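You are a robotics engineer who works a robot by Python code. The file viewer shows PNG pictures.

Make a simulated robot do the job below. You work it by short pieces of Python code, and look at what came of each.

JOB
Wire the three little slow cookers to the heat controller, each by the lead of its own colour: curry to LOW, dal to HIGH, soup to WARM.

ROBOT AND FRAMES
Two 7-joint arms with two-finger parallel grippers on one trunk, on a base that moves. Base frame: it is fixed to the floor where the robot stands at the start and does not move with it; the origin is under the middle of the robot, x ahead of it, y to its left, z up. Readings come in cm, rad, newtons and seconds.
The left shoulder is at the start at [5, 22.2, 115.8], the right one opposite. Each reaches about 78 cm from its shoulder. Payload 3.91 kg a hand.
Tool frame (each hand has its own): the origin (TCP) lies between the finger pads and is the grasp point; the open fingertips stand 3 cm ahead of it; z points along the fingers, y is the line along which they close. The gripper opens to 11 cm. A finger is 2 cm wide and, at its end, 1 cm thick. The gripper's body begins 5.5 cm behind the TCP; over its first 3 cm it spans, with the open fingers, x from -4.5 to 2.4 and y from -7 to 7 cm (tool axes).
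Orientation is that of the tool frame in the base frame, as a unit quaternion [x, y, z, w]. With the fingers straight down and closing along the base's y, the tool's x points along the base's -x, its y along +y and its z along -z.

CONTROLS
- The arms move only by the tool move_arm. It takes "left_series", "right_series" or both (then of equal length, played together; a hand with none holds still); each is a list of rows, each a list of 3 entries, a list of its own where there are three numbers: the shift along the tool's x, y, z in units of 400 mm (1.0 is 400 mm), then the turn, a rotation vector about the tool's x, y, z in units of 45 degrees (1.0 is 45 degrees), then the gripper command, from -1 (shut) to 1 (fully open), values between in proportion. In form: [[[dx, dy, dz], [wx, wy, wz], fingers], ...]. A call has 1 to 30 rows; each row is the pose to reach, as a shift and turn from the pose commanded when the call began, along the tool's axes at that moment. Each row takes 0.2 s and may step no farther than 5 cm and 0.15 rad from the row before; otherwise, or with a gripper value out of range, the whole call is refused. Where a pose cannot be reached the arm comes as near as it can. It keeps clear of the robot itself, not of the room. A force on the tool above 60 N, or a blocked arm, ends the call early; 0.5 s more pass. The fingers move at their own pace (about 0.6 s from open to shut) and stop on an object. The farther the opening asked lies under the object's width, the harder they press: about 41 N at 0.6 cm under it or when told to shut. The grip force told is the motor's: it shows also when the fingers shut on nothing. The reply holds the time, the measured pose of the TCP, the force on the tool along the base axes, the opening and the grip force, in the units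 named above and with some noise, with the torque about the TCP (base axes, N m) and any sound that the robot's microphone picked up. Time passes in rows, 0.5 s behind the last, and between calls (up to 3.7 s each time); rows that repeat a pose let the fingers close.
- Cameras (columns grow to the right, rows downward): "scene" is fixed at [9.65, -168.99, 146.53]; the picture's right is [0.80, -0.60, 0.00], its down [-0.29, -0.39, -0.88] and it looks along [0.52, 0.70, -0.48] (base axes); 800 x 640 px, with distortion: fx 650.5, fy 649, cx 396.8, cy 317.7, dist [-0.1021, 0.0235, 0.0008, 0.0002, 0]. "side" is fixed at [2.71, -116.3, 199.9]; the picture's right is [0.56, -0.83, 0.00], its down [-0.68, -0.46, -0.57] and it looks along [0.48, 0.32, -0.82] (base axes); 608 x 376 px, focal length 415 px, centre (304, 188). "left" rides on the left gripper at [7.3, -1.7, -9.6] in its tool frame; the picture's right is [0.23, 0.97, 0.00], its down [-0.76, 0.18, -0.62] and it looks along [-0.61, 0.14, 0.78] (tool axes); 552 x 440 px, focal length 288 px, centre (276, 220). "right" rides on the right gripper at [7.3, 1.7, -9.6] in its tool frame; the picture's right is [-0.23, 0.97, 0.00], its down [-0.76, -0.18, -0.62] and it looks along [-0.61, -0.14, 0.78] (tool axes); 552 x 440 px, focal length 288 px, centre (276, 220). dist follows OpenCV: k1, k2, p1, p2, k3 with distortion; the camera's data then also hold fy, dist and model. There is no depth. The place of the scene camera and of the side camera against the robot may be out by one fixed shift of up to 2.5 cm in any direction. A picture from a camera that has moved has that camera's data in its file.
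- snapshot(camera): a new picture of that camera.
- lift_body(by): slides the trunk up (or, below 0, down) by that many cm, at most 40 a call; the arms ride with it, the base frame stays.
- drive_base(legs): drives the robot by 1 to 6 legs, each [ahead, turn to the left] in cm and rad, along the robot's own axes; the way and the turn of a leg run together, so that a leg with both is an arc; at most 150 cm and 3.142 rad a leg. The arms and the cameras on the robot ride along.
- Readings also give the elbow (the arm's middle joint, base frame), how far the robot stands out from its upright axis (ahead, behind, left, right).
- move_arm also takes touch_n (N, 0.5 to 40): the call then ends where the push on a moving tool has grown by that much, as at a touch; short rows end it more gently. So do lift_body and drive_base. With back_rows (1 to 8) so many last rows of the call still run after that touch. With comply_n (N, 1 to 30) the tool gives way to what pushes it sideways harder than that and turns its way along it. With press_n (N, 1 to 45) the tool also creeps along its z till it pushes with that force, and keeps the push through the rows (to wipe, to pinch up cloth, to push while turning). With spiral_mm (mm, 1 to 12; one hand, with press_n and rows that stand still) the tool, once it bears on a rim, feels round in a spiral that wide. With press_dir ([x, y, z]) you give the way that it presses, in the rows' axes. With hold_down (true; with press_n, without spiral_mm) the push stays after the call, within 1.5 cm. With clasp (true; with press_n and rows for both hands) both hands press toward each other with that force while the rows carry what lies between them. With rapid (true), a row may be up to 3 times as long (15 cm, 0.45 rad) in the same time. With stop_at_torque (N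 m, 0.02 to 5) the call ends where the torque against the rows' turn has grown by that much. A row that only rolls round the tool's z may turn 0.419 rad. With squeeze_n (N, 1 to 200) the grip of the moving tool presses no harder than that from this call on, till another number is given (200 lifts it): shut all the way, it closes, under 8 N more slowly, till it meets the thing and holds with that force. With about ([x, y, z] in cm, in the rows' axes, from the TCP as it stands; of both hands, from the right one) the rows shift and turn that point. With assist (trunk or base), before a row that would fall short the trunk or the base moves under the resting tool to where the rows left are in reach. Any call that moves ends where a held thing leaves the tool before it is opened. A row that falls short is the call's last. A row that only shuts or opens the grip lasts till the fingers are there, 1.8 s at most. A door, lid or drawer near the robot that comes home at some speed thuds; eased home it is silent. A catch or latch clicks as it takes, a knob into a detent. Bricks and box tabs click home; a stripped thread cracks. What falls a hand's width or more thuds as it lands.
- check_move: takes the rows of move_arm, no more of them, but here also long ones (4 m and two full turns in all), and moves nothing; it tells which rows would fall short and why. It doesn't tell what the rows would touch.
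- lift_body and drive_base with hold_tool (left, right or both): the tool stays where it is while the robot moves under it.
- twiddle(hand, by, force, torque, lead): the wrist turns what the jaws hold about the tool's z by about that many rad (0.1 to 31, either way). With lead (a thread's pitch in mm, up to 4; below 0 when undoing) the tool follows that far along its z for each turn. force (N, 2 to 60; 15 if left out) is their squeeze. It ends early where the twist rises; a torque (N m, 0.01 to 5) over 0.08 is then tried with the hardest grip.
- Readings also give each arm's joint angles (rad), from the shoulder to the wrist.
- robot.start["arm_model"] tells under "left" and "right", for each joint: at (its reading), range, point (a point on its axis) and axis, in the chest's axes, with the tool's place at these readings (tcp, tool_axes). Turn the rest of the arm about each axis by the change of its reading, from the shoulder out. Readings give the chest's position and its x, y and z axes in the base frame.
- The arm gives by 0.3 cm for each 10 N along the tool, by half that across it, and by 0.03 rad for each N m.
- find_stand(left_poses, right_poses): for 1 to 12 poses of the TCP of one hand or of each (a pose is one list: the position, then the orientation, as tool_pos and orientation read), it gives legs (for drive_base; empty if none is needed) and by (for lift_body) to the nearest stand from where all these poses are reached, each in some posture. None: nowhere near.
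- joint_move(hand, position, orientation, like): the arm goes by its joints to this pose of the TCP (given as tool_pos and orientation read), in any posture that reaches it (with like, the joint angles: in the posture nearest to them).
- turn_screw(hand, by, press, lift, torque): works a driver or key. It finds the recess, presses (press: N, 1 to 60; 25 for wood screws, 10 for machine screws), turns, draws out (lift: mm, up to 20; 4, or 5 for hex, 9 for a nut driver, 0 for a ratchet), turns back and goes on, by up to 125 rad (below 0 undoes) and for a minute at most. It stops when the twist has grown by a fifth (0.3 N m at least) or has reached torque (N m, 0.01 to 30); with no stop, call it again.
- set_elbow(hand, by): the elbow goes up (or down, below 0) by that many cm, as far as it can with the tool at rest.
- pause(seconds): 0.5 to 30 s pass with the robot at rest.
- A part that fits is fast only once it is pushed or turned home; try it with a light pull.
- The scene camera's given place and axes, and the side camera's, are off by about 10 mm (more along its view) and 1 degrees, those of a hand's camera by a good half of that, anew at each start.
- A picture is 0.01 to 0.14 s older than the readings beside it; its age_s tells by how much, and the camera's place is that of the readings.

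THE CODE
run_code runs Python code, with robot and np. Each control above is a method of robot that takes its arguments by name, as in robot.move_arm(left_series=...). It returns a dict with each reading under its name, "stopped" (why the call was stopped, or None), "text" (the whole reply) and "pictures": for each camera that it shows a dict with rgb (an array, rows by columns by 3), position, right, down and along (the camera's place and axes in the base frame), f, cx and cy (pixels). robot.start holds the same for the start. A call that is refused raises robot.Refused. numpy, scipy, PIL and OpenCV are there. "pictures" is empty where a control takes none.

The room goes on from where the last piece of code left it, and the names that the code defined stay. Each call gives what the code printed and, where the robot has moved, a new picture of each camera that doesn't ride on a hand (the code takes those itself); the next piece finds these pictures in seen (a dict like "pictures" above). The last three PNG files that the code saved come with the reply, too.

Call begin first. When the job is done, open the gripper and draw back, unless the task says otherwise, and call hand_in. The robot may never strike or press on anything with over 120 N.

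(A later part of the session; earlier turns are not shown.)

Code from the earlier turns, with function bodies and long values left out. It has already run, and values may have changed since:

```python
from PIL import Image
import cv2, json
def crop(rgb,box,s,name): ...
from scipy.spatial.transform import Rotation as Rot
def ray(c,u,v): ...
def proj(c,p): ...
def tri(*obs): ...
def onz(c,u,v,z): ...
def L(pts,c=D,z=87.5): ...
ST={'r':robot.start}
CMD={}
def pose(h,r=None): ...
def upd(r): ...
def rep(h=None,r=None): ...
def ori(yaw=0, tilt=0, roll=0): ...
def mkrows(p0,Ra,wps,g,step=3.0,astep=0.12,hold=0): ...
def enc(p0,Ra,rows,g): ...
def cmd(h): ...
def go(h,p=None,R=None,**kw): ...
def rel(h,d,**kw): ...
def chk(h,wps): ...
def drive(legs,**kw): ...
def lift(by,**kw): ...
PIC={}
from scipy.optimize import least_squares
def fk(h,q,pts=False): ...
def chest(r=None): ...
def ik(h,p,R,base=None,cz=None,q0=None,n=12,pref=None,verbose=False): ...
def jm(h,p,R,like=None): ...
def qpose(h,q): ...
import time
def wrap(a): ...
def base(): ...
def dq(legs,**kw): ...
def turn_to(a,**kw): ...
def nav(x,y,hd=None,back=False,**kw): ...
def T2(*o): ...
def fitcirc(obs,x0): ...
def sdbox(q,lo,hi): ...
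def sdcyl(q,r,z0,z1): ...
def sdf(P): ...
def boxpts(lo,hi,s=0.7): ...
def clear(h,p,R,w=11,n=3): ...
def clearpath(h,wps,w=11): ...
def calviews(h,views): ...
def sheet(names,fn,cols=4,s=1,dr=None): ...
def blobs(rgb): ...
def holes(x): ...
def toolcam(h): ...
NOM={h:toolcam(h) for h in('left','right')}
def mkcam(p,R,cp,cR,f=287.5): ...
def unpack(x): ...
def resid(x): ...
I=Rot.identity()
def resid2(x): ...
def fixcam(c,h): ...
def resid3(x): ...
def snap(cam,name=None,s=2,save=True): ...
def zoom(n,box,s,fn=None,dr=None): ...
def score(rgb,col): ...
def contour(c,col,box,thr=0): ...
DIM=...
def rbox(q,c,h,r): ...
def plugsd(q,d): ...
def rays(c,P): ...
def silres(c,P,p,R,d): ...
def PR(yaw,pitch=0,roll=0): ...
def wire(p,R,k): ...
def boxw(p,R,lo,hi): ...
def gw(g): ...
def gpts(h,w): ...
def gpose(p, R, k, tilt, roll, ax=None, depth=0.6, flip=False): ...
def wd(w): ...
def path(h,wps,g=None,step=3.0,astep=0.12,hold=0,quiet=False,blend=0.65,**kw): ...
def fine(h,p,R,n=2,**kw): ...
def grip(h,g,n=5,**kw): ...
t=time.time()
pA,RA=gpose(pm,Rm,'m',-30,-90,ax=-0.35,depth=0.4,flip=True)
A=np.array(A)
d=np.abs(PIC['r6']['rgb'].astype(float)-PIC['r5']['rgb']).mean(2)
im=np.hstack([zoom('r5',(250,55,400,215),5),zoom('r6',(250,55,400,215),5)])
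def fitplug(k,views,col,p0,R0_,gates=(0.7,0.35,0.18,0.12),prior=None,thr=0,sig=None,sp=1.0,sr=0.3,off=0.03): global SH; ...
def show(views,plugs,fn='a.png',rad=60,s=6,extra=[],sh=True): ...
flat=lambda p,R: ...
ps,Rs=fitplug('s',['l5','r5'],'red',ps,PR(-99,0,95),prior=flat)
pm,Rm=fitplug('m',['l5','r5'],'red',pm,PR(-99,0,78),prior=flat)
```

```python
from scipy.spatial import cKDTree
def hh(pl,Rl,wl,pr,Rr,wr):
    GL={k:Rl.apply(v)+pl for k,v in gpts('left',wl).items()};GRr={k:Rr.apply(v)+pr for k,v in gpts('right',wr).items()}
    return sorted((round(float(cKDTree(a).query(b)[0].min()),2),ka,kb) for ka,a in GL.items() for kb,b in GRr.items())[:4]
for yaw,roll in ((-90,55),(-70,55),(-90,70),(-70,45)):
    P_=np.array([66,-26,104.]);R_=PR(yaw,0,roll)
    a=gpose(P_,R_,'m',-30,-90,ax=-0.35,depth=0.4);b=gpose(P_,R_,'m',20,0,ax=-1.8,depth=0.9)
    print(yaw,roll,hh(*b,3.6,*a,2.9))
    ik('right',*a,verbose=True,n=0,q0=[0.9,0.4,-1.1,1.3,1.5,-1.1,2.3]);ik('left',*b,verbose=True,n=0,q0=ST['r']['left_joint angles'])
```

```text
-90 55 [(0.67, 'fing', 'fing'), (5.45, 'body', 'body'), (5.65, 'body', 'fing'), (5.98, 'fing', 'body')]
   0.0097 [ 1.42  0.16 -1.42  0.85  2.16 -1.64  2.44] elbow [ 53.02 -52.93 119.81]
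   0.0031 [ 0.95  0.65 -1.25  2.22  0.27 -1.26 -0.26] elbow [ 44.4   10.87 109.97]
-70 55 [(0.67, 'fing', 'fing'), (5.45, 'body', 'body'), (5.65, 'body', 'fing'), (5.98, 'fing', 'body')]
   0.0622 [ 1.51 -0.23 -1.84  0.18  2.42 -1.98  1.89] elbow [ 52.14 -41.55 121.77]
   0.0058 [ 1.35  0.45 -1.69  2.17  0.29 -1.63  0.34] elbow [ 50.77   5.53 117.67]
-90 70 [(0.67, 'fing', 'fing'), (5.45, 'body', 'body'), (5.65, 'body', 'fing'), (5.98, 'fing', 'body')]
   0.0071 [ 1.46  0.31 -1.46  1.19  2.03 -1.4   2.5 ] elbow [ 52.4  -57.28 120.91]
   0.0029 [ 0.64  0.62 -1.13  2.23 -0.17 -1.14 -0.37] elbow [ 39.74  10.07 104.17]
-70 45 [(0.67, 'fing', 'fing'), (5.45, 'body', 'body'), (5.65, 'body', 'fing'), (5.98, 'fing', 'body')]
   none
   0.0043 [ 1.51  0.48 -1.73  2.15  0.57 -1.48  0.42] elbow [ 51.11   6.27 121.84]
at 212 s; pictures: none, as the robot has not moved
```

```python
pA,RA=gpose(pm,Rm,'m',-30,-90,ax=-0.35,depth=0.4);print(clear('right',pA,RA,4.0))
path('right',[([66,-33,104],ori(-30,0)),(pA-RA.apply([0,0,7]),RA)],g=wd(4.2),quiet=True)
print(clearpath('right',[(pA,RA)],4.2))
fine('right',pA-RA.apply([0,0,3]),RA)
snap('right','r7',save=False)
pm,Rm=fitplug('m',['l5','r5','r7'],'red',pm,Rm,prior=flat,sig=[.15,.15,.03])
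pA,RA=gpose(pm,Rm,'m',-30,-90,ax=-0.35,depth=0.4)
go('right',pA,RA,step=0.5,touch_n=3,hold=1)
snap('right','r8')
SH={};show(['r7','r8'],[(pm,Rm,'m')],rad=60,s=6)
```

```text
[(0.08, 'fing', 'table'), (5.98, 'body', 'table'), (6.41, 'body', 'rbowl')]
(0.06, 'fing', 'table')
m p [ 68.42 -27.59  88.53] ypr [-98.    0.8  77.2] n [179, 118, 204] mean/rms 0.023 0.035 shifts [ 0.03  0.04  0.05  0.32  0.04 -0.04 -0.01 -0.   -0.  ]
right p [ 68.89 -28.55  90.67] x [0.22 0.83 0.5 ] z [-0.12  0.54 -0.84] F [0.0, 0.8, -0.5] T [0.03, 0.0, 0.04] w 4.21 g 0.0
  t 219.8 stopped None base [19.07, -27.42, 0.001] chest [18.74, -27.7, 123.75]
   ["right joints allow a turn about the tool's z of: [0.524, -5.411]"]
at 220 s; pictures: scene, side, r8.png, a.png
```

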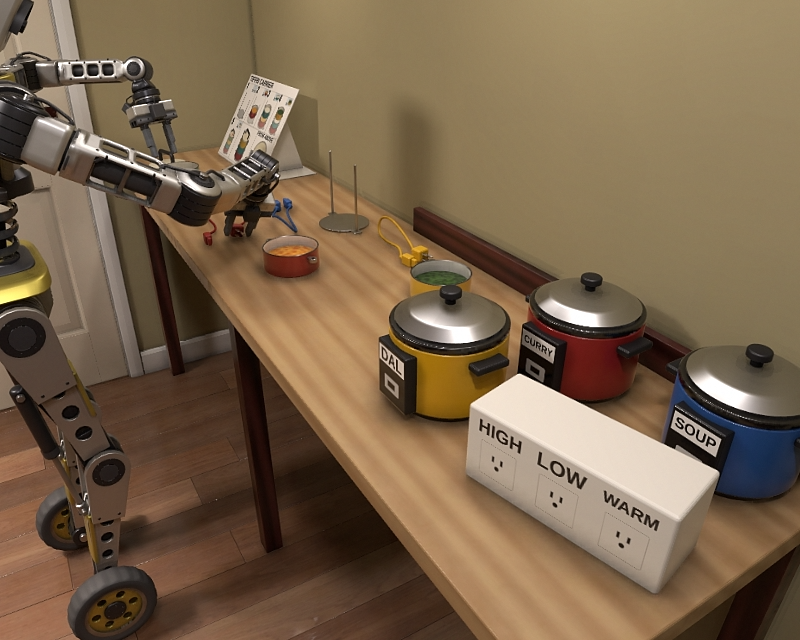

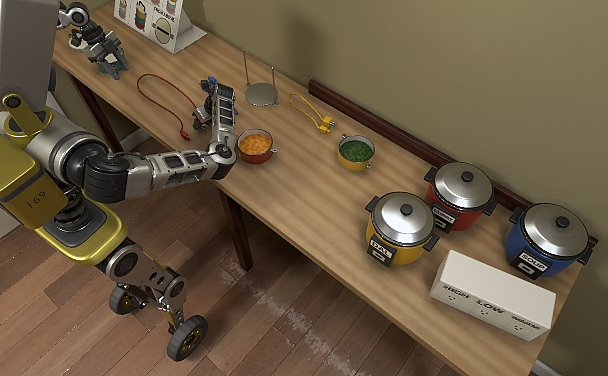

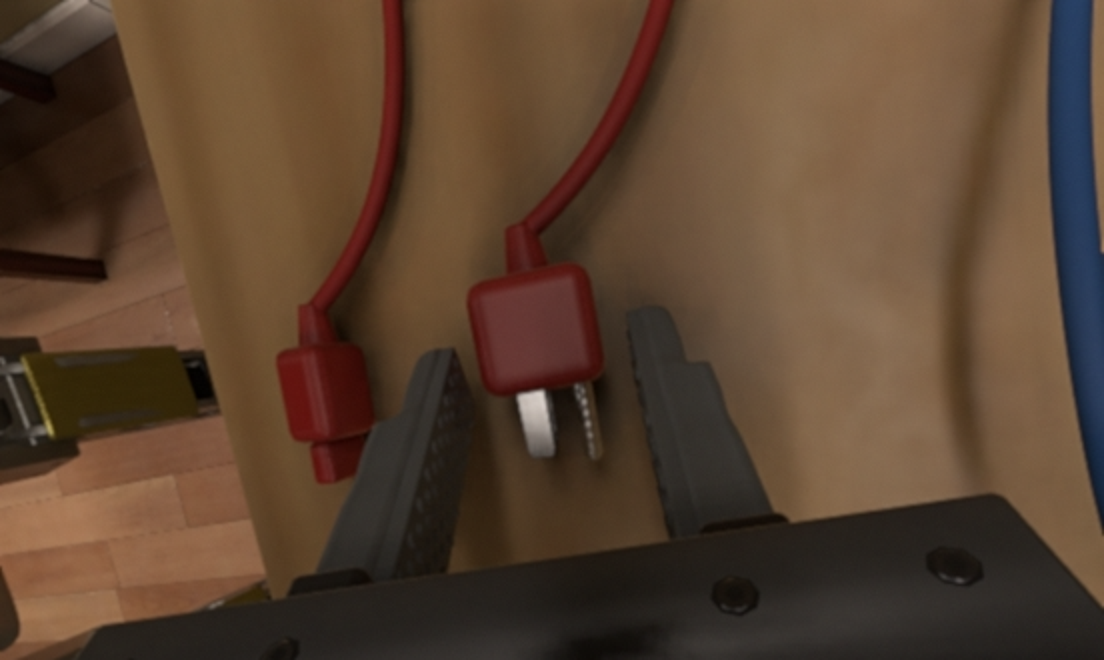

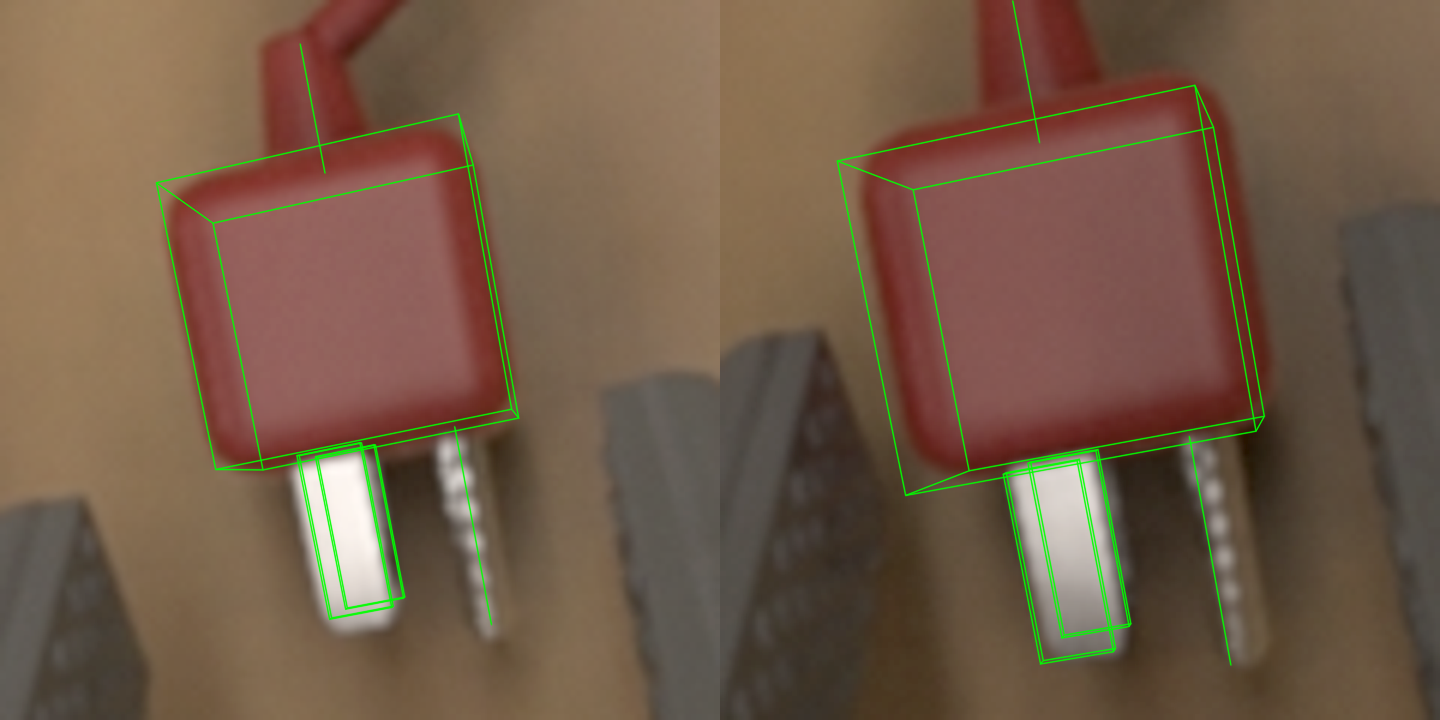

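```python
HOLD={}
def sethold(h,p,R):
    pt,Rt=pose(h);HOLD[h]=(Rt.inv().apply(p-pt),Rt.inv()*R)
def held(h,tool=None):
    pt,Rt=tool or pose(h);return pt+Rt.apply(HOLD[h][0]),Rt*HOLD[h][1]
def toolfor(h,p,R):
    Rt=R*HOLD[h][1].inv();return np.array(p,float)-Rt.apply(HOLD[h][0]),Rt
def setnom(h,k,*a,**kw):
    pt,Rt=gpose(np.zeros(3),I,k,*a,**kw);HOLD[h]=(Rt.inv().apply(-pt),Rt.inv())
grip('right',-1)
setnom('right','m',-30,-90,ax=-0.35,depth=0.4)
rel('right',[0,0,4],step=1,quiet=True)
PH=np.array([66,-25,103.]);RH=PR(-92,0,66)
go('right',*toolfor('right',PH,RH),step=1.5,astep=0.08,hold=2)
b=gpose(*held('right'),'m',20,0,ax=-1.8,depth=0.9);pb=b[0]-b[1].apply([0,0,5.5])
print(b[0],pb,clear('left',pb,b[1],4))
chk('left',[([54,-10,108],ori(-80,20,30)),(pb,b[1]),b])
```

```text
right p [ 68.9  -28.6   90.79] x [0.23 0.83 0.5 ] z [-0.12  0.54 -0.84] F [0.9, -0.5, 0.1] T [-0.01, 0.04, 0.03] w 2.86 g 40.9
  t 221.4 stopped None base [19.07, -27.42, 0.001] chest [18.75, -27.7, 123.75]
   ["right joints allow a turn about the tool's z of: [0.524, -5.411]"]
right p [ 67.   -26.02 105.16] x [0.23 0.86 0.46] z [-0.34  0.51 -0.79] F [-0.1, -0.8, -0.7] T [-0.04, 0.0, 0.01] w 2.86 g 41.1
  t 224.7 stopped None base [19.07, -27.42, 0.001] chest [18.75, -27.7, 123.71]
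   ["right joints allow a turn about the tool's z of: [0.349, -5.585]"]
[ 64.4  -22.46 103.91] [ 59.75 -20.42 106.02] [(14.99, 'fing', 'table'), (15.77, 'body', 'table'), (17.85, 'cam', 'table')]
left hand would fall short: row 1, 2 (row 1: joint 4 at its end (1 is at the shoulder); short by 1.3 cm and 0.052 rad; another posture of the arm reaches the last pose; with assist the robot looks for a place from which the rows are in reach)
at 225 s; pictures: scene, side
```

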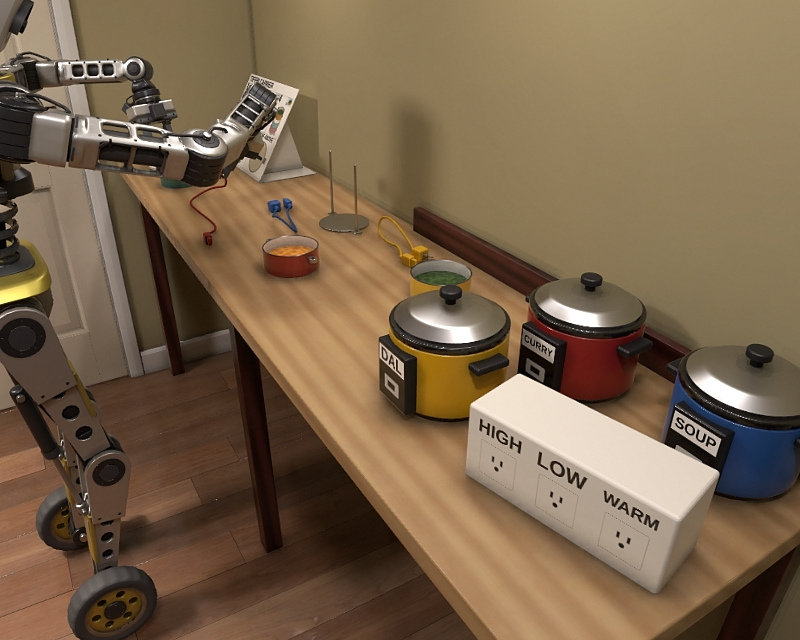

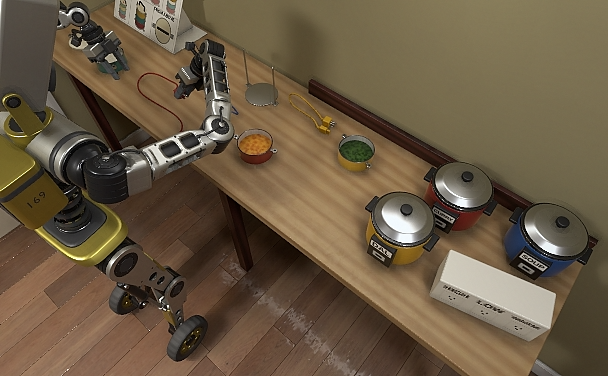

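```python
PH=np.array([69,-27,103.]);RH=PR(-92,0,62)
go('right',*toolfor('right',PH,RH),step=1.5,astep=0.08,hold=2,quiet=True)
b=gpose(*held('right'),'m',20,0,ax=-1.8,depth=0.9);pb=b[0]-b[1].apply([0,0,5.5])
wp=[([62,-12,108],ori(-85,20,30)),(pb,b[1])]
r=chk('left',wp+[b])
print(min(hh(p,R,4.2,*pose('right'),2.9)[0] for p,R in mkrows(*cmd('left'),wp,0)))
path('left',wp,g=wd(4.0),hold=2)
snap('left','h1');snap('right','h2')
```

```text
every row is in reach
(2.9, 'fing', 'fing')
left p [ 62.86 -22.4  106.05] x [ 0.34  0.93 -0.16] z [ 0.82 -0.37 -0.43] F [-0.1, -0.1, 0.0] T [0.02, 0.03, -0.02] w 3.97 g 0.1
  t 228.5 stopped None base [19.07, -27.42, 0.001] chest [18.61, -27.87, 124.07]
   ["left joints allow a turn about the tool's z of: [4.014, -4.363]"]
at 229 s; pictures: scene, side, h1.png, h2.png
```

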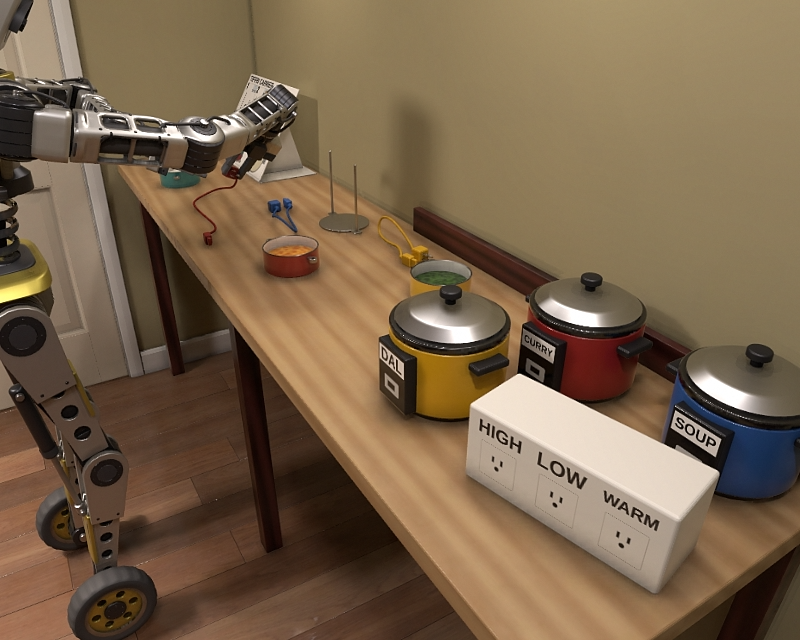

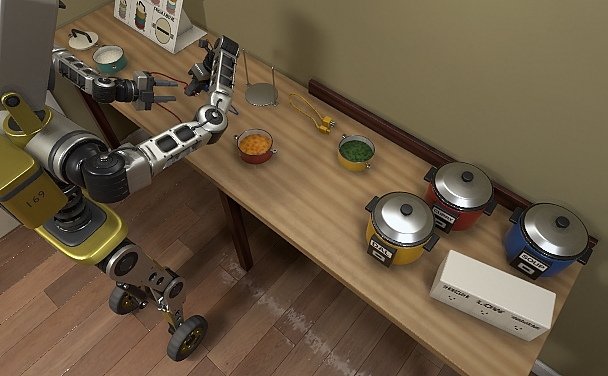

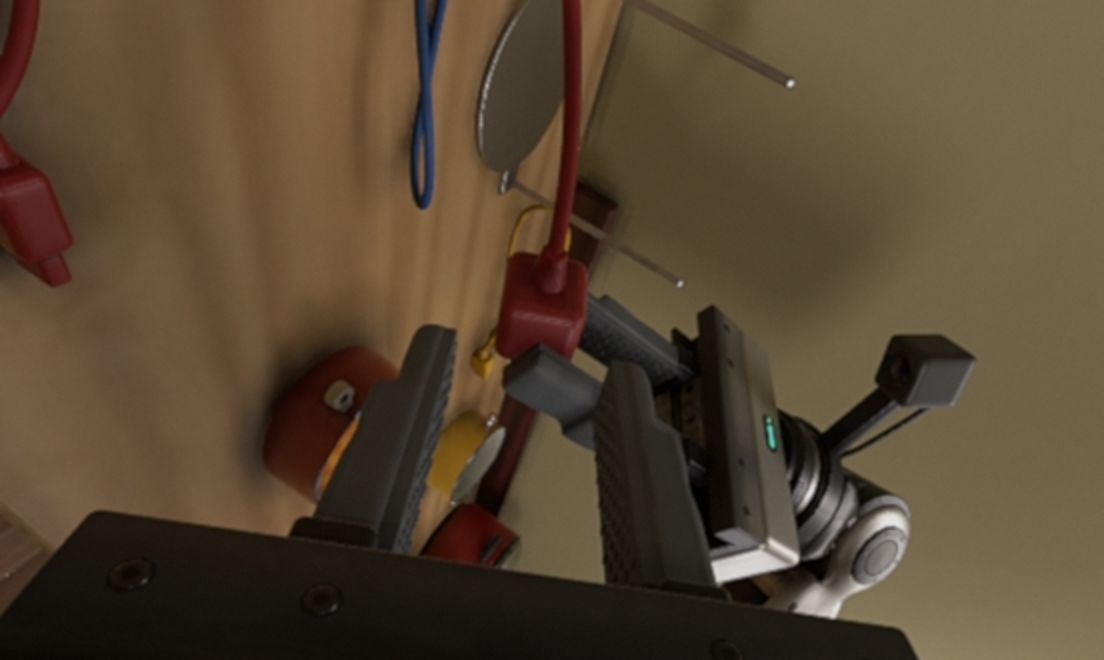

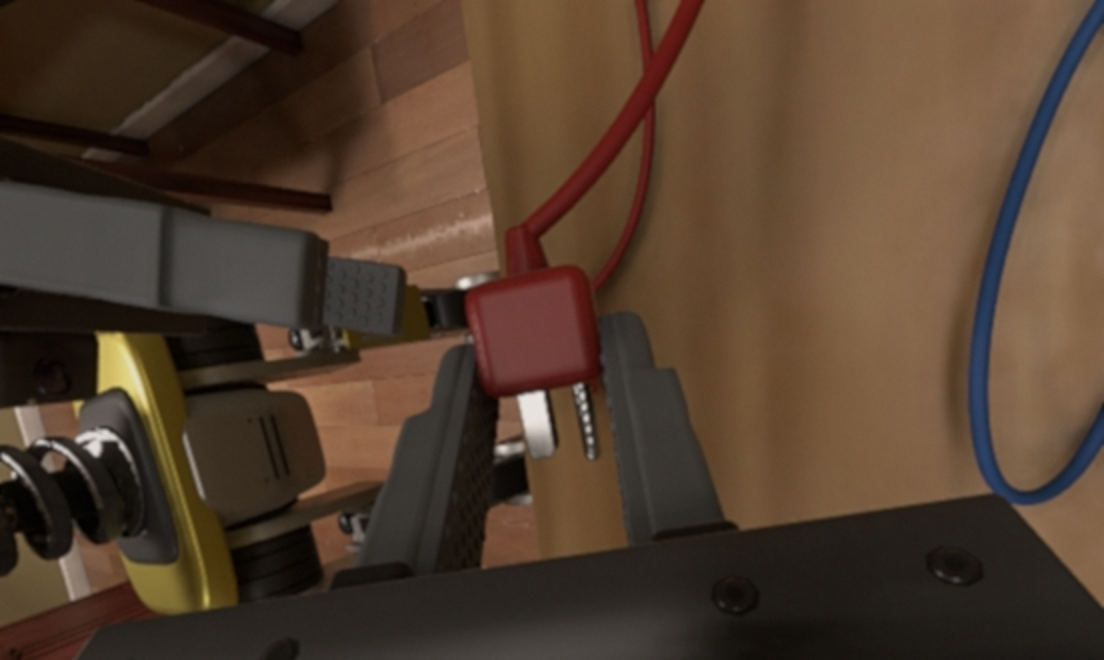

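```python
def gprior(h,axis,ctr=None):
    pt,Rt=pose(h);y=Rt.apply([0,1,0])
    def f(p,R):
        a=R.apply(axis);return np.r_[np.cross(a,y)/0.015,((p+R.apply([-1.3,0,0])-pt)@y)/0.05]
    return f
p_,R_=fitplug('m',['h2','h1'],'red',*held('right'),prior=gprior('right',[0,0,1]),sig=[0.02,0.15],sp=0.4,sr=0.1)
print('nominal',held('right')[0],held('right')[1].as_euler('ZYX',degrees=True))
sethold('right',p_,R_)
show(['h2','h1'],[(p_,R_,'m')],rad=55,s=7)
b=gpose(p_+SH['h1'],R_,'m',20,0,ax=-1.8,depth=0.9)
print(hh(*gpose(p_,R_,'m',20,0,ax=-1.8,depth=0.9),3.9,*pose('right'),2.86))
go('left',b[0]-b[1].apply([0,0,2.5]),b[1],step=1,hold=1,quiet=True)
go('left',*b,step=0.5,touch_n=3,hold=1)
snap('left','h3');snap('right','h4')
```

```text
m p [ 68.98 -27.07 103.1 ] ypr [-92.7  -1.4  62.7] n [247, 137] mean/rms 0.029 0.047 shifts [-0.01 -0.    0.    0.3   0.09 -0.12]
nominal [ 68.9  -27.04 102.87] [-92.13  -0.21  62.24]
[(0.85, 'fing', 'fing'), (5.54, 'body', 'body'), (5.66, 'fing', 'body'), (5.67, 'body', 'fing')]
left p [ 67.68 -24.39 103.93] x [ 0.35  0.92 -0.18] z [ 0.81 -0.4  -0.42] F [0.3, 0.6, 0.3] T [-0.04, -0.01, -0.02] w 3.97 g 0.0
  t 231.5 stopped None base [19.07, -27.42, 0.001] chest [18.61, -27.88, 124.07]
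   ["left joints allow a turn about the tool's z of: [4.014, -4.189]"]
at 232 s; pictures: scene, side, a.png, h3.png, h4.png
```

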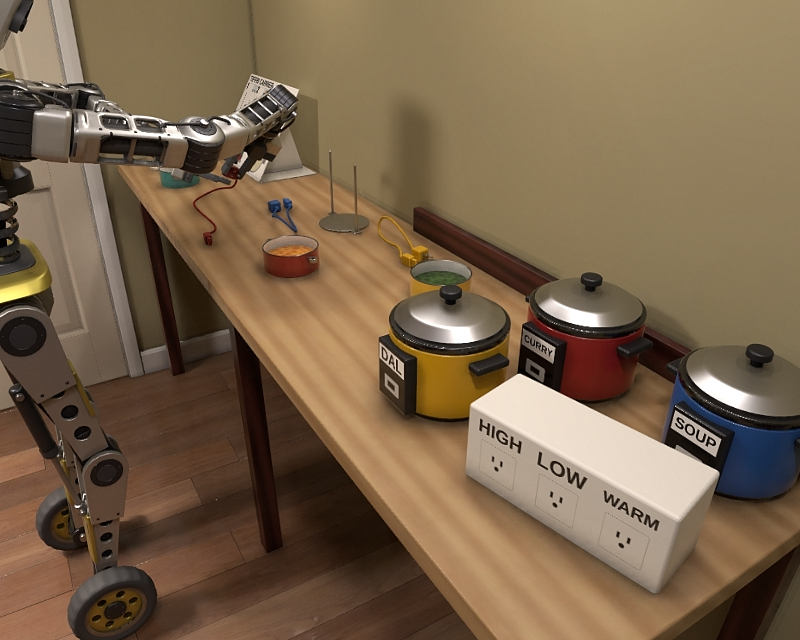

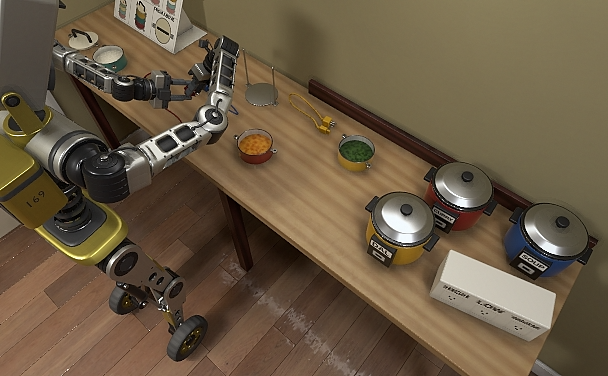

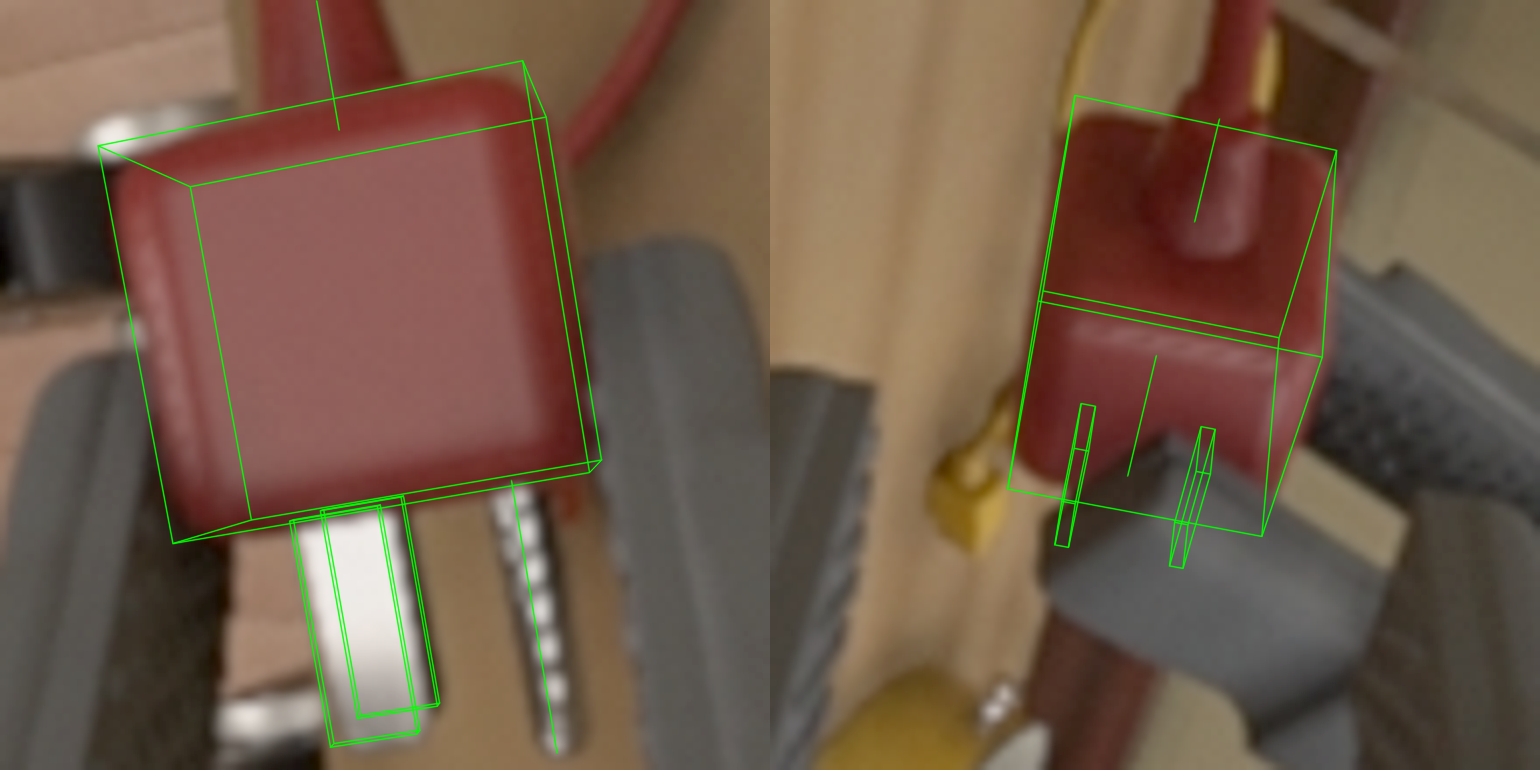

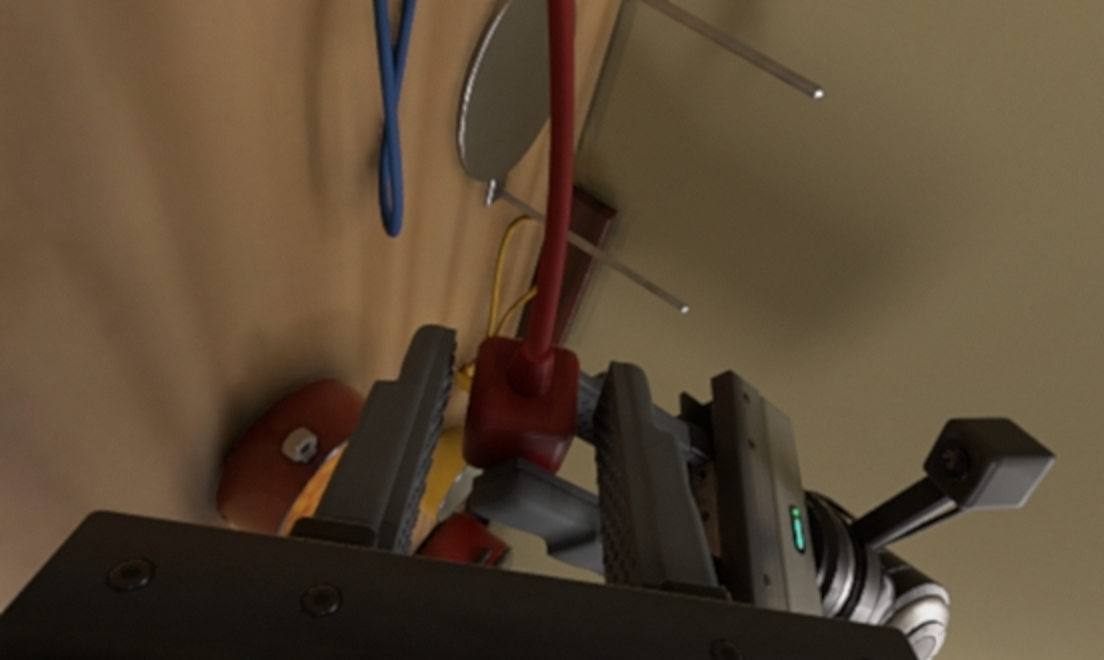

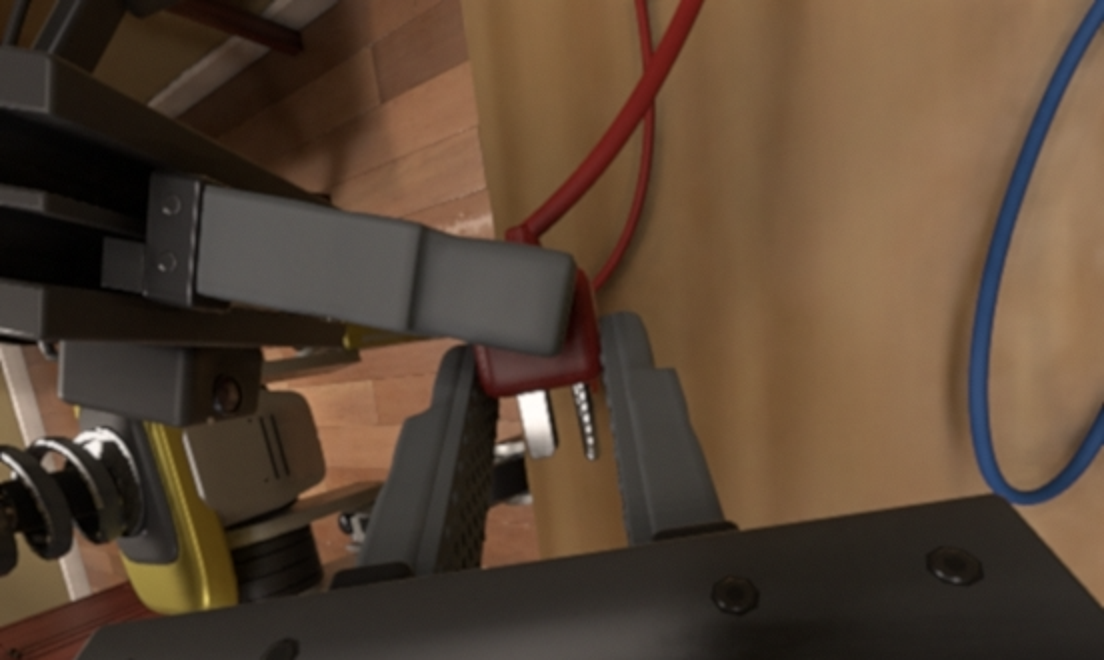

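```python
grip('left',-1);rep('right')
grip('right',wd(4.6))
p,R=cmd('right');go('right',p-R.apply([0,0,5]),R,step=1,hold=2,quiet=True)
snap('left','h5');snap('right','h6')
setnom('left','m',20,0,ax=-1.8,depth=0.9)
p_,R_=fitplug('m',['h5','h6'],'red',*held('left'),prior=gprior('left',[0,1,0]),sig=[0.02,0.15],sp=0.4,sr=0.1)
print('nominal',held('left')[0],held('left')[1].as_euler('ZYX',degrees=True))
show(['h5','h6'],[(p_,R_,'m')],rad=55,s=7)
```

```text
left p [ 67.65 -24.4  103.91] x [ 0.35  0.92 -0.18] z [ 0.81 -0.4  -0.42] F [0.0, -0.3, -0.2] T [-0.01, 0.03, -0.02] w 2.7 g 40.4
  t 233.1 stopped None base [19.07, -27.42, 0.001] chest [18.61, -27.88, 124.07]
   ["left joints allow a turn about the tool's z of: [4.014, -4.189]"]
right p [ 70.11 -27.91 104.91] x [0.27 0.86 0.44] z [-0.39  0.51 -0.77] F [0.5, 0.1, 1.1] T [-0.01, -0.01, -0.01] w 2.86 g 40.3
  t 233.1 stopped None base [19.07, -27.42, 0.001] chest [18.61, -27.88, 124.07]
   ["left joints allow a turn about the tool's z of: [4.014, -4.189]"]
right p [ 70.13 -27.93 104.89] x [0.26 0.86 0.44] z [-0.39  0.51 -0.77] F [0.0, 0.7, 0.3] T [0.01, -0.03, 0.01] w 4.6 g 0.0
  t 234.7 stopped None base [19.07, -27.42, 0.001] chest [18.61, -27.88, 124.07]
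   ["right joints allow a turn about the tool's z of: [0.524, -5.411]"]
m p [ 69.16 -27.04 103.16] ypr [-95.2  -3.5  61.5] n [161, 95] mean/rms 0.03 0.051 shifts [-0.   -0.    0.    0.17  0.2  -0.09]
nominal [ 69.28 -27.03 103.08] [-92.94  -1.43  62.63]
at 236 s; pictures: scene, side, h5.png, h6.png, a.png
```

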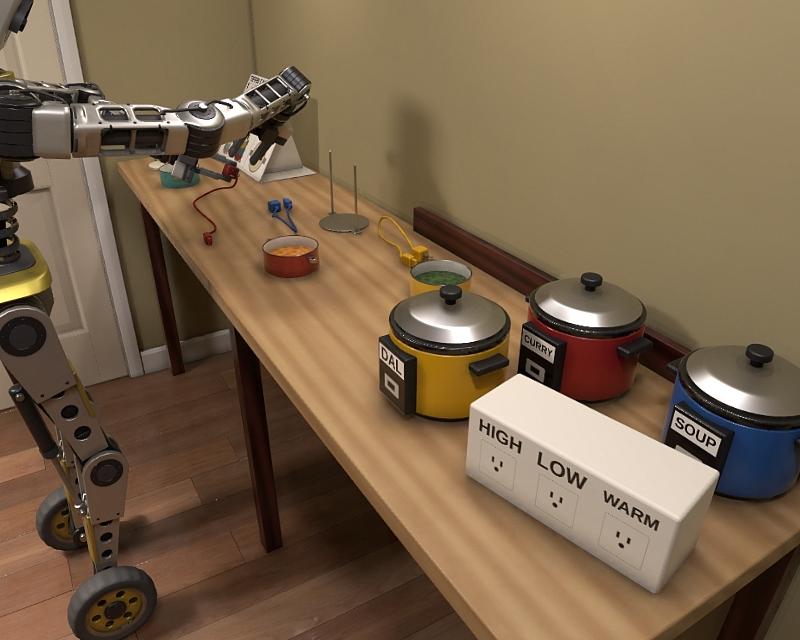

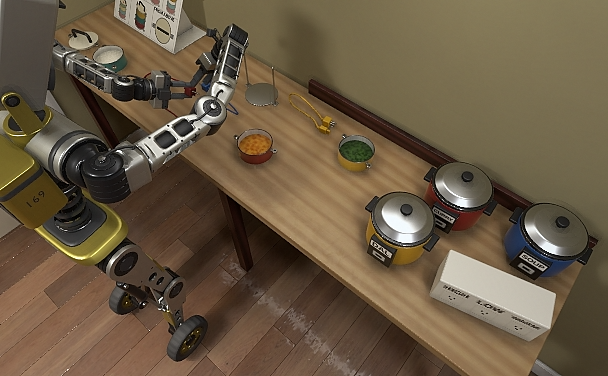

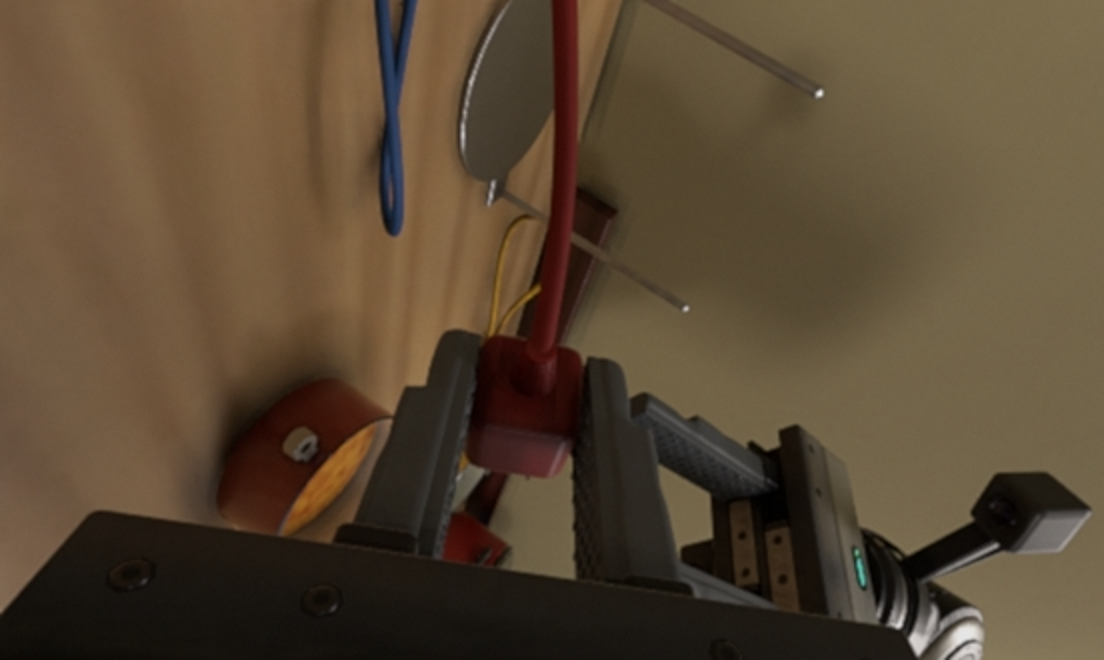

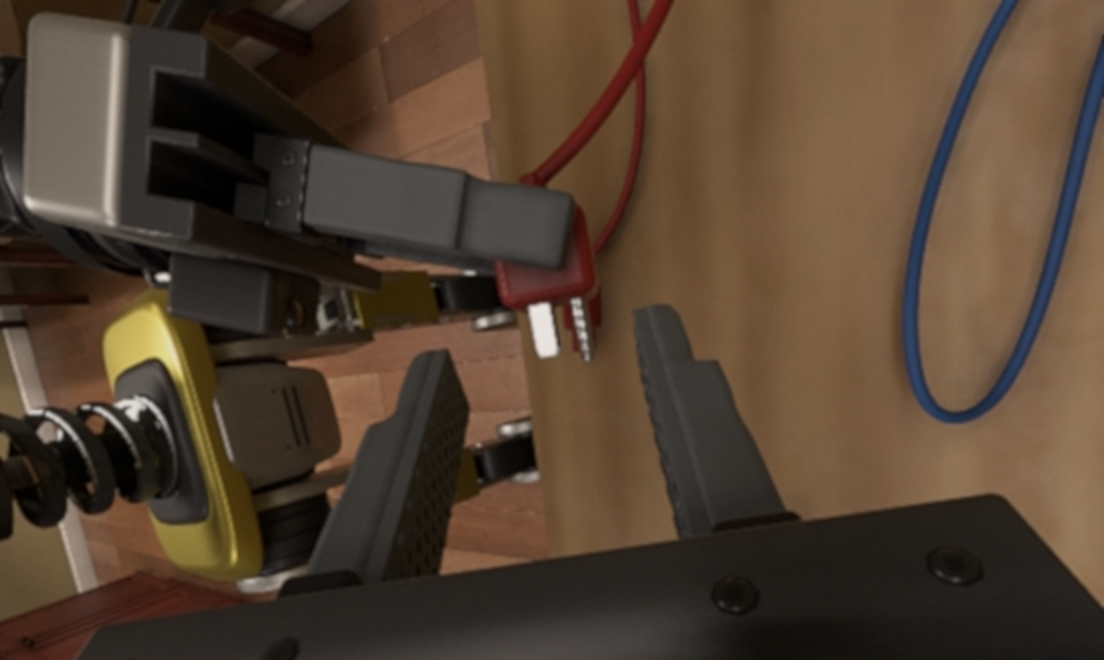

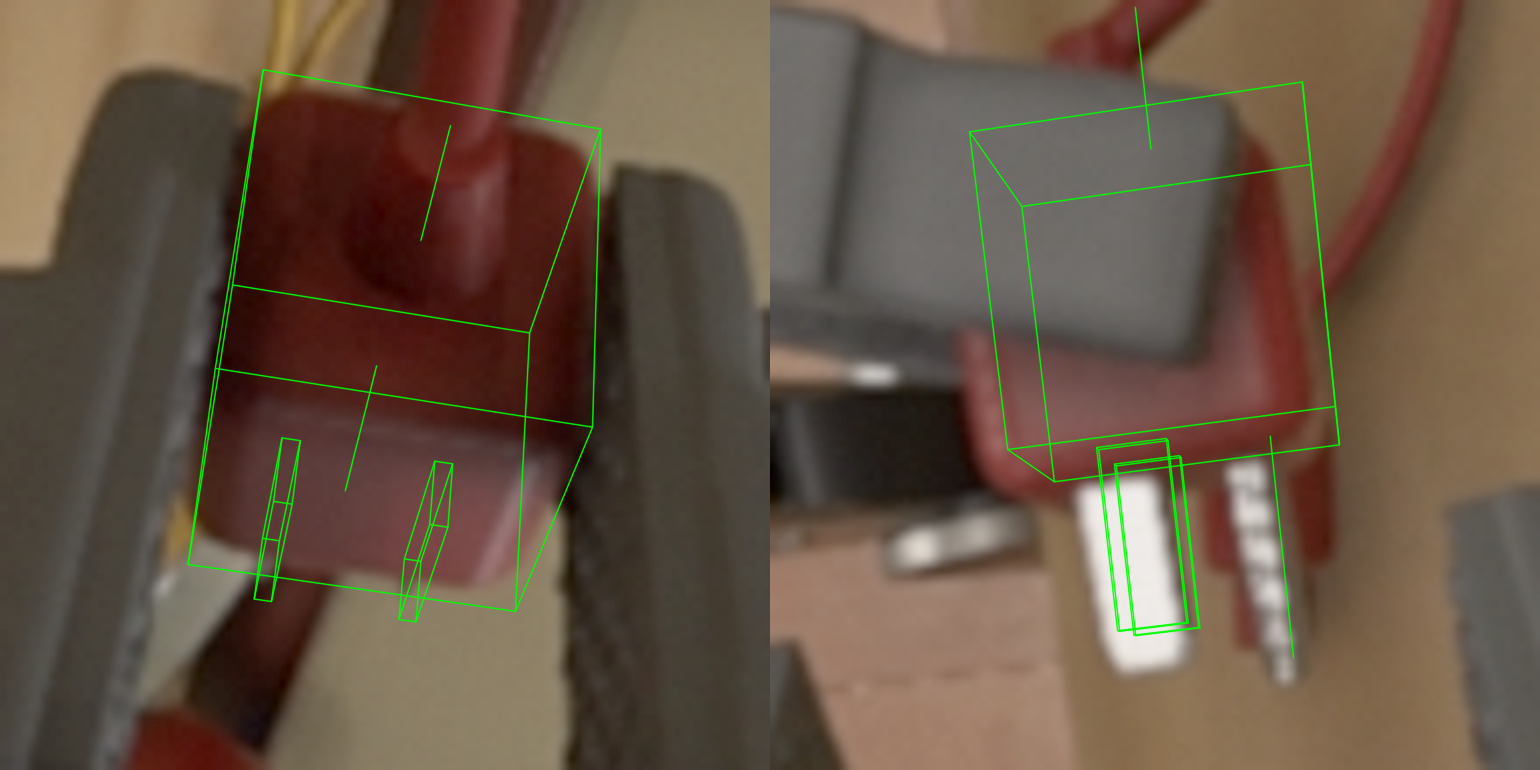

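```python
DIM['m'].update(W=2.68,H=2.88,L=2.66,r=0.42)
INL={'curry':(np.array([76.5,-114.85,91.3]),-4.5),'soup':(np.array([76.25,-140.55,91.3]),-5.0),'dal':(np.array([56.65,-105.3,91.3]),-6.0)}
def inl_clear(name,h,tilt,roll,flip,ax,depth,w):
    p,yw=INL[name];R=PR(yw);out=[]
    for s,ww in ((-1.5,w),(0,w+0.6)):
        g=gpose(p+R.apply([s,0,0]),R,'s',tilt,roll,ax=ax,depth=depth,flip=flip);out+=clear(h,*g,ww,n=30)
    big=min(t for t in out if t[1]!='fing');f=min(t for t in out if t[1]=='fing');return big,f
for h in('left','right'):
  for flip in(False,True):
    for roll in(32,):
      for tilt in(-5,0,5,10,15,20):
        print('curry',h,flip,roll,tilt,inl_clear('curry',h,tilt,roll,flip,-1.4,0.6,2.5))
for flip in(False,True):
    for tilt in(0,5,10,15,20):
        print('soup',flip,tilt,inl_clear('soup','left',tilt,0,flip,-1.7,0.5,2.25))
```

```text
curry left False 32 -5 ((-1.72, 'body', 'curry'), (-0.18, 'fing', 'curry'))
curry left False 32 0 ((-1.18, 'body', 'curry'), (0.04, 'fing', 'dal'))
curry left False 32 5 ((-0.51, 'body', 'curry'), (0.05, 'fing', 'dal'))
curry left False 32 10 ((-0.83, 'cam', 'ctl'), (0.07, 'fing', 'dal'))
curry left False 32 15 ((-0.82, 'cam', 'ctl'), (0.1, 'fing', 'dal'))
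curry left False 32 20 ((-0.72, 'cam', 'ctl'), (0.09, 'fing', 'dal'))
curry left True 32 -5 ((-1.48, 'cam', 'curry'), (-0.18, 'fing', 'curry'))
curry left True 32 0 ((-0.74, 'cam', 'curry'), (0.04, 'fing', 'dal'))
curry left True 32 5 ((-0.06, 'cam', 'curry'), (0.05, 'fing', 'dal'))
curry left True 32 10 ((-0.21, 'body', 'dal'), (0.07, 'fing', 'dal'))
curry left True 32 15 ((-0.47, 'body', 'dal'), (0.1, 'fing', 'dal'))
curry left True 32 20 ((-0.7, 'body', 'dal'), (0.09, 'fing', 'dal'))
curry right False 32 -5 ((-1.72, 'body', 'curry'), (-0.18, 'fing', 'curry'))
curry right False 32 0 ((-1.18, 'body', 'curry'), (0.04, 'fing', 'dal'))
curry right False 32 5 ((-0.51, 'body', 'curry'), (0.05, 'fing', 'dal'))
curry right False 32 10 ((0.0, 'body', 'dal'), (0.07, 'fing', 'dal'))
curry right False 32 15 ((-0.35, 'body', 'dal'), (0.1, 'fing', 'dal'))
curry right False 32 20 ((-0.7, 'body', 'dal'), (0.09, 'fing', 'dal'))
curry right True 32 -5 ((-1.63, 'cam', 'curry'), (-0.18, 'fing', 'curry'))
curry right True 32 0 ((-0.92, 'cam', 'curry'), (0.04, 'fing', 'dal'))
curry right True 32 5 ((-0.29, 'cam', 'curry'), (0.05, 'fing', 'dal'))
curry right True 32 10 ((-0.21, 'body', 'dal'), (0.07, 'fing', 'dal'))
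curry right True 32 15 ((-0.47, 'body', 'dal'), (0.1, 'fing', 'dal'))
curry right True 32 20 ((-0.7, 'body', 'dal'), (0.09, 'fing', 'dal'))
soup False 0 ((-0.8, 'body', 'soup'), (0.69, 'fing', 'soup'))
soup False 5 ((-0.44, 'body', 'soup'), (0.65, 'fing', 'soup'))
soup False 10 ((0.09, 'body', 'soup'), (0.61, 'fing', 'soup'))
soup False 15 ((0.5, 'body', 'ctl'), (0.59, 'fing', 'soup'))
soup False 20 ((0.08, 'body', 'ctl'), (0.58, 'fing', 'soup'))
soup True 0 ((-0.51, 'cam', 'soup'), (0.69, 'fing', 'soup'))
soup True 5 ((0.48, 'cam', 'soup'), (0.65, 'fing', 'soup'))
soup True 10 ((0.49, 'body', 'ctl'), (0.61, 'fing', 'soup'))
soup True 15 ((-0.04, 'body', 'ctl'), (0.59, 'fing', 'soup'))
soup True 20 ((-0.63, 'body', 'ctl'), (0.58, 'fing', 'soup'))
at 236 s; pictures: none, as the robot has not moved
```

```python
def occl(c,w):
    m=np.zeros((440*2,552*2),np.uint8)
    for h,(p,R,ww) in c['hands'].items():
        for lo,hi in (([-1,ww/2,0.5],[1,ww/2+1.05,3]),([-1,-ww/2-1.05,0.5],[1,-ww/2,3]),([-1,ww/2,-5.7],[1,ww/2+1.5,0.5]),([-1,-ww/2-1.5,-5.7],[1,-ww/2,0.5]),([-2.4,-5.6,-8],[2.4,5.6,-5.7])):
            V=R.apply(np.array([[x,y,z] for x in(lo[0],hi[0]) for y in(lo[1],hi[1]) for z in(lo[2],hi[2])]))+p
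            if ((V-c['position'])@c['along']).min()<1: continue
            q=np.clip(proj(c,V)*2,-5000,5000).astype(np.int32);mm=np.zeros_like(m);cv2.fillConvexPoly(mm,cv2.convexHull(q),1)
            k=5 if h==c['hand'] else 13
            m|=cv2.dilate(mm,np.ones((k,k),np.uint8))
    return m
_contour=contour
def contour(c,col,box,thr=0):
    P=_contour(c,col,box,thr)
    if 'hands' in c:
        m=occl(c,0);P=P[m[np.clip((P[:,1]*2).astype(int),0,879),np.clip((P[:,0]*2).astype(int),0,1103)]==0]
    return P
def snap(cam,name=None,s=2,save=True):
    r=robot.snapshot(camera=cam);upd(r);c=r['pictures'][cam]
    if cam in('left','right'):
        c['tool']=pose(cam);fixcam(c,cam);c['hands']={h:(*pose(h),r[h+'_width']) for h in('left','right')}
    if name:
        PIC[name]=c
        if save: crop(c['rgb'],(0,0,c['rgb'].shape[1],c['rgb'].shape[0] if 'tool' not in c else 330),s,name+'.png')
    return c
p,R=cmd('right');go('right',p-R.apply([0,0,3]),R,quiet=True)
go('left',*toolfor('left',[71,-20,104],PR(-90,0,45)),step=1.5,astep=0.08,quiet=True)
go('right',None,None,g=1,quiet=True)
path('right',[([68,-35,107],ori(-30,0)),([64,-34,105],ori(60,25))],quiet=True,hold=1)
snap('right','h7');snap('left','h8')
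p_,R_=fitplug('m',['h8','h7'],'red',*held('left'),prior=gprior('left',[0,1,0]),sig=[0.02,0.15],sp=0.3,sr=0.05)
print('nominal',held('left')[0],held('left')[1].as_euler('ZYX',degrees=True))
show(['h8','h7'],[(p_,R_,'m')],rad=55,s=7)
```

```text
Traceback (most recent call last):
  File "code48", line 30, in <module>
    snap('right','h7');snap('left','h8')
    ~~~~^^^^^^^^^^^^^^
  File "code48", line 21, in snap
    c['tool']=pose(cam);fixcam(c,cam);c['hands']={h:(*pose(h),r[h+'_width']) for h in('left','right')}
                                                              ~^^^^^^^^^^^^
KeyError: 'left_width'
at 245 s; pictures: scene, side
```

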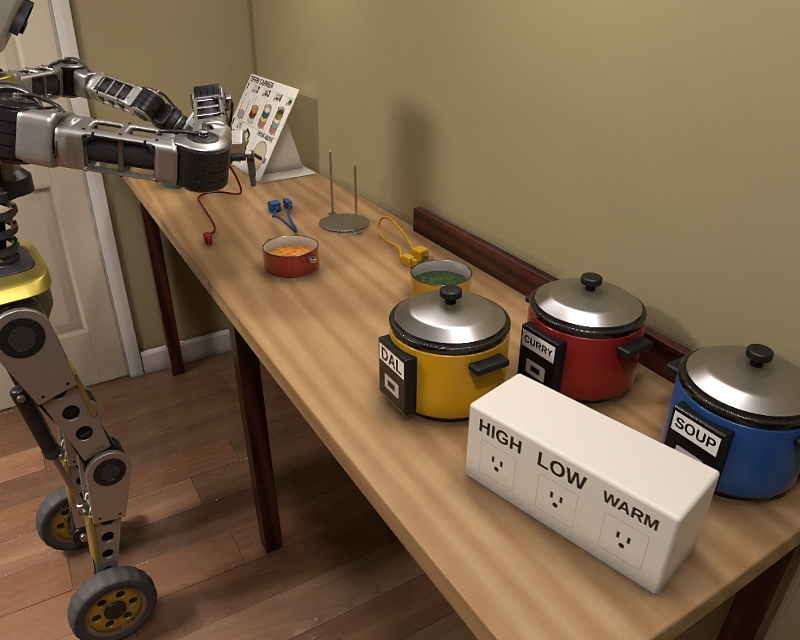

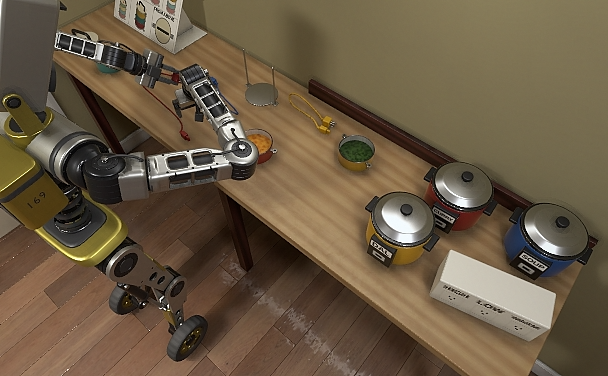

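```python
def snap(cam,name=None,s=2,save=True):
    r=robot.snapshot(camera=cam);c=r['pictures'][cam]
    if cam in('left','right'):
        c['raw']=(np.array(c['position']),np.array([c['right'],c['down'],c['along']]).T)
        c['tool']=pose(cam);fixcam(c,cam);c['hands']={h:(*pose(h),ST['r'][h+'_width']) for h in('left','right')}
    if name:
        PIC[name]=c
        if save: crop(c['rgb'],(0,0,c['rgb'].shape[1],c['rgb'].shape[0] if 'tool' not in c else 330),s,name+'.png')
    return c
print(robot.snapshot(camera='right')['text'])
snap('right','h7');snap('left','h8')
for n in('h7','h8'):
    c=PIC[n];p,R=c['tool'];print(R.inv().apply(c['raw'][0]-p),NOM[c['hand']][0],(NOM[c['hand']][1].inv()*R.inv()*Rot.from_matrix(c['raw'][1])).as_rotvec()*1000)
p_,R_=fitplug('m',['h8','h7'],'red',*held('left'),prior=gprior('left',[0,1,0]),sig=[0.02,0.15],sp=0.3,sr=0.05)
print('nominal',held('left')[0],held('left')[1].as_euler('ZYX',degrees=True))
show(['h8','h7'],[(p_,R_,'m')],rad=55,s=7)
```

```text
taken
[ 7.34  1.53 -9.8 ] [ 7.28  1.5  -9.63] [ 0.39  2.66 -0.3 ]
[ 7.33 -1.67 -9.6 ] [ 7.22 -1.7  -9.66] [1.22 1.11 2.45]
m p [ 71.03 -20.43 103.86] ypr [-91.7  -1.5  45. ] n [107, 7] mean/rms 0.032 0.03 shifts [-0.   -0.   -0.    0.05 -0.01  0.06]
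nominal [ 70.95 -20.07 103.94] [-90.06   0.11  44.94]
at 245 s; pictures: h7.png, h8.png, a.png
```

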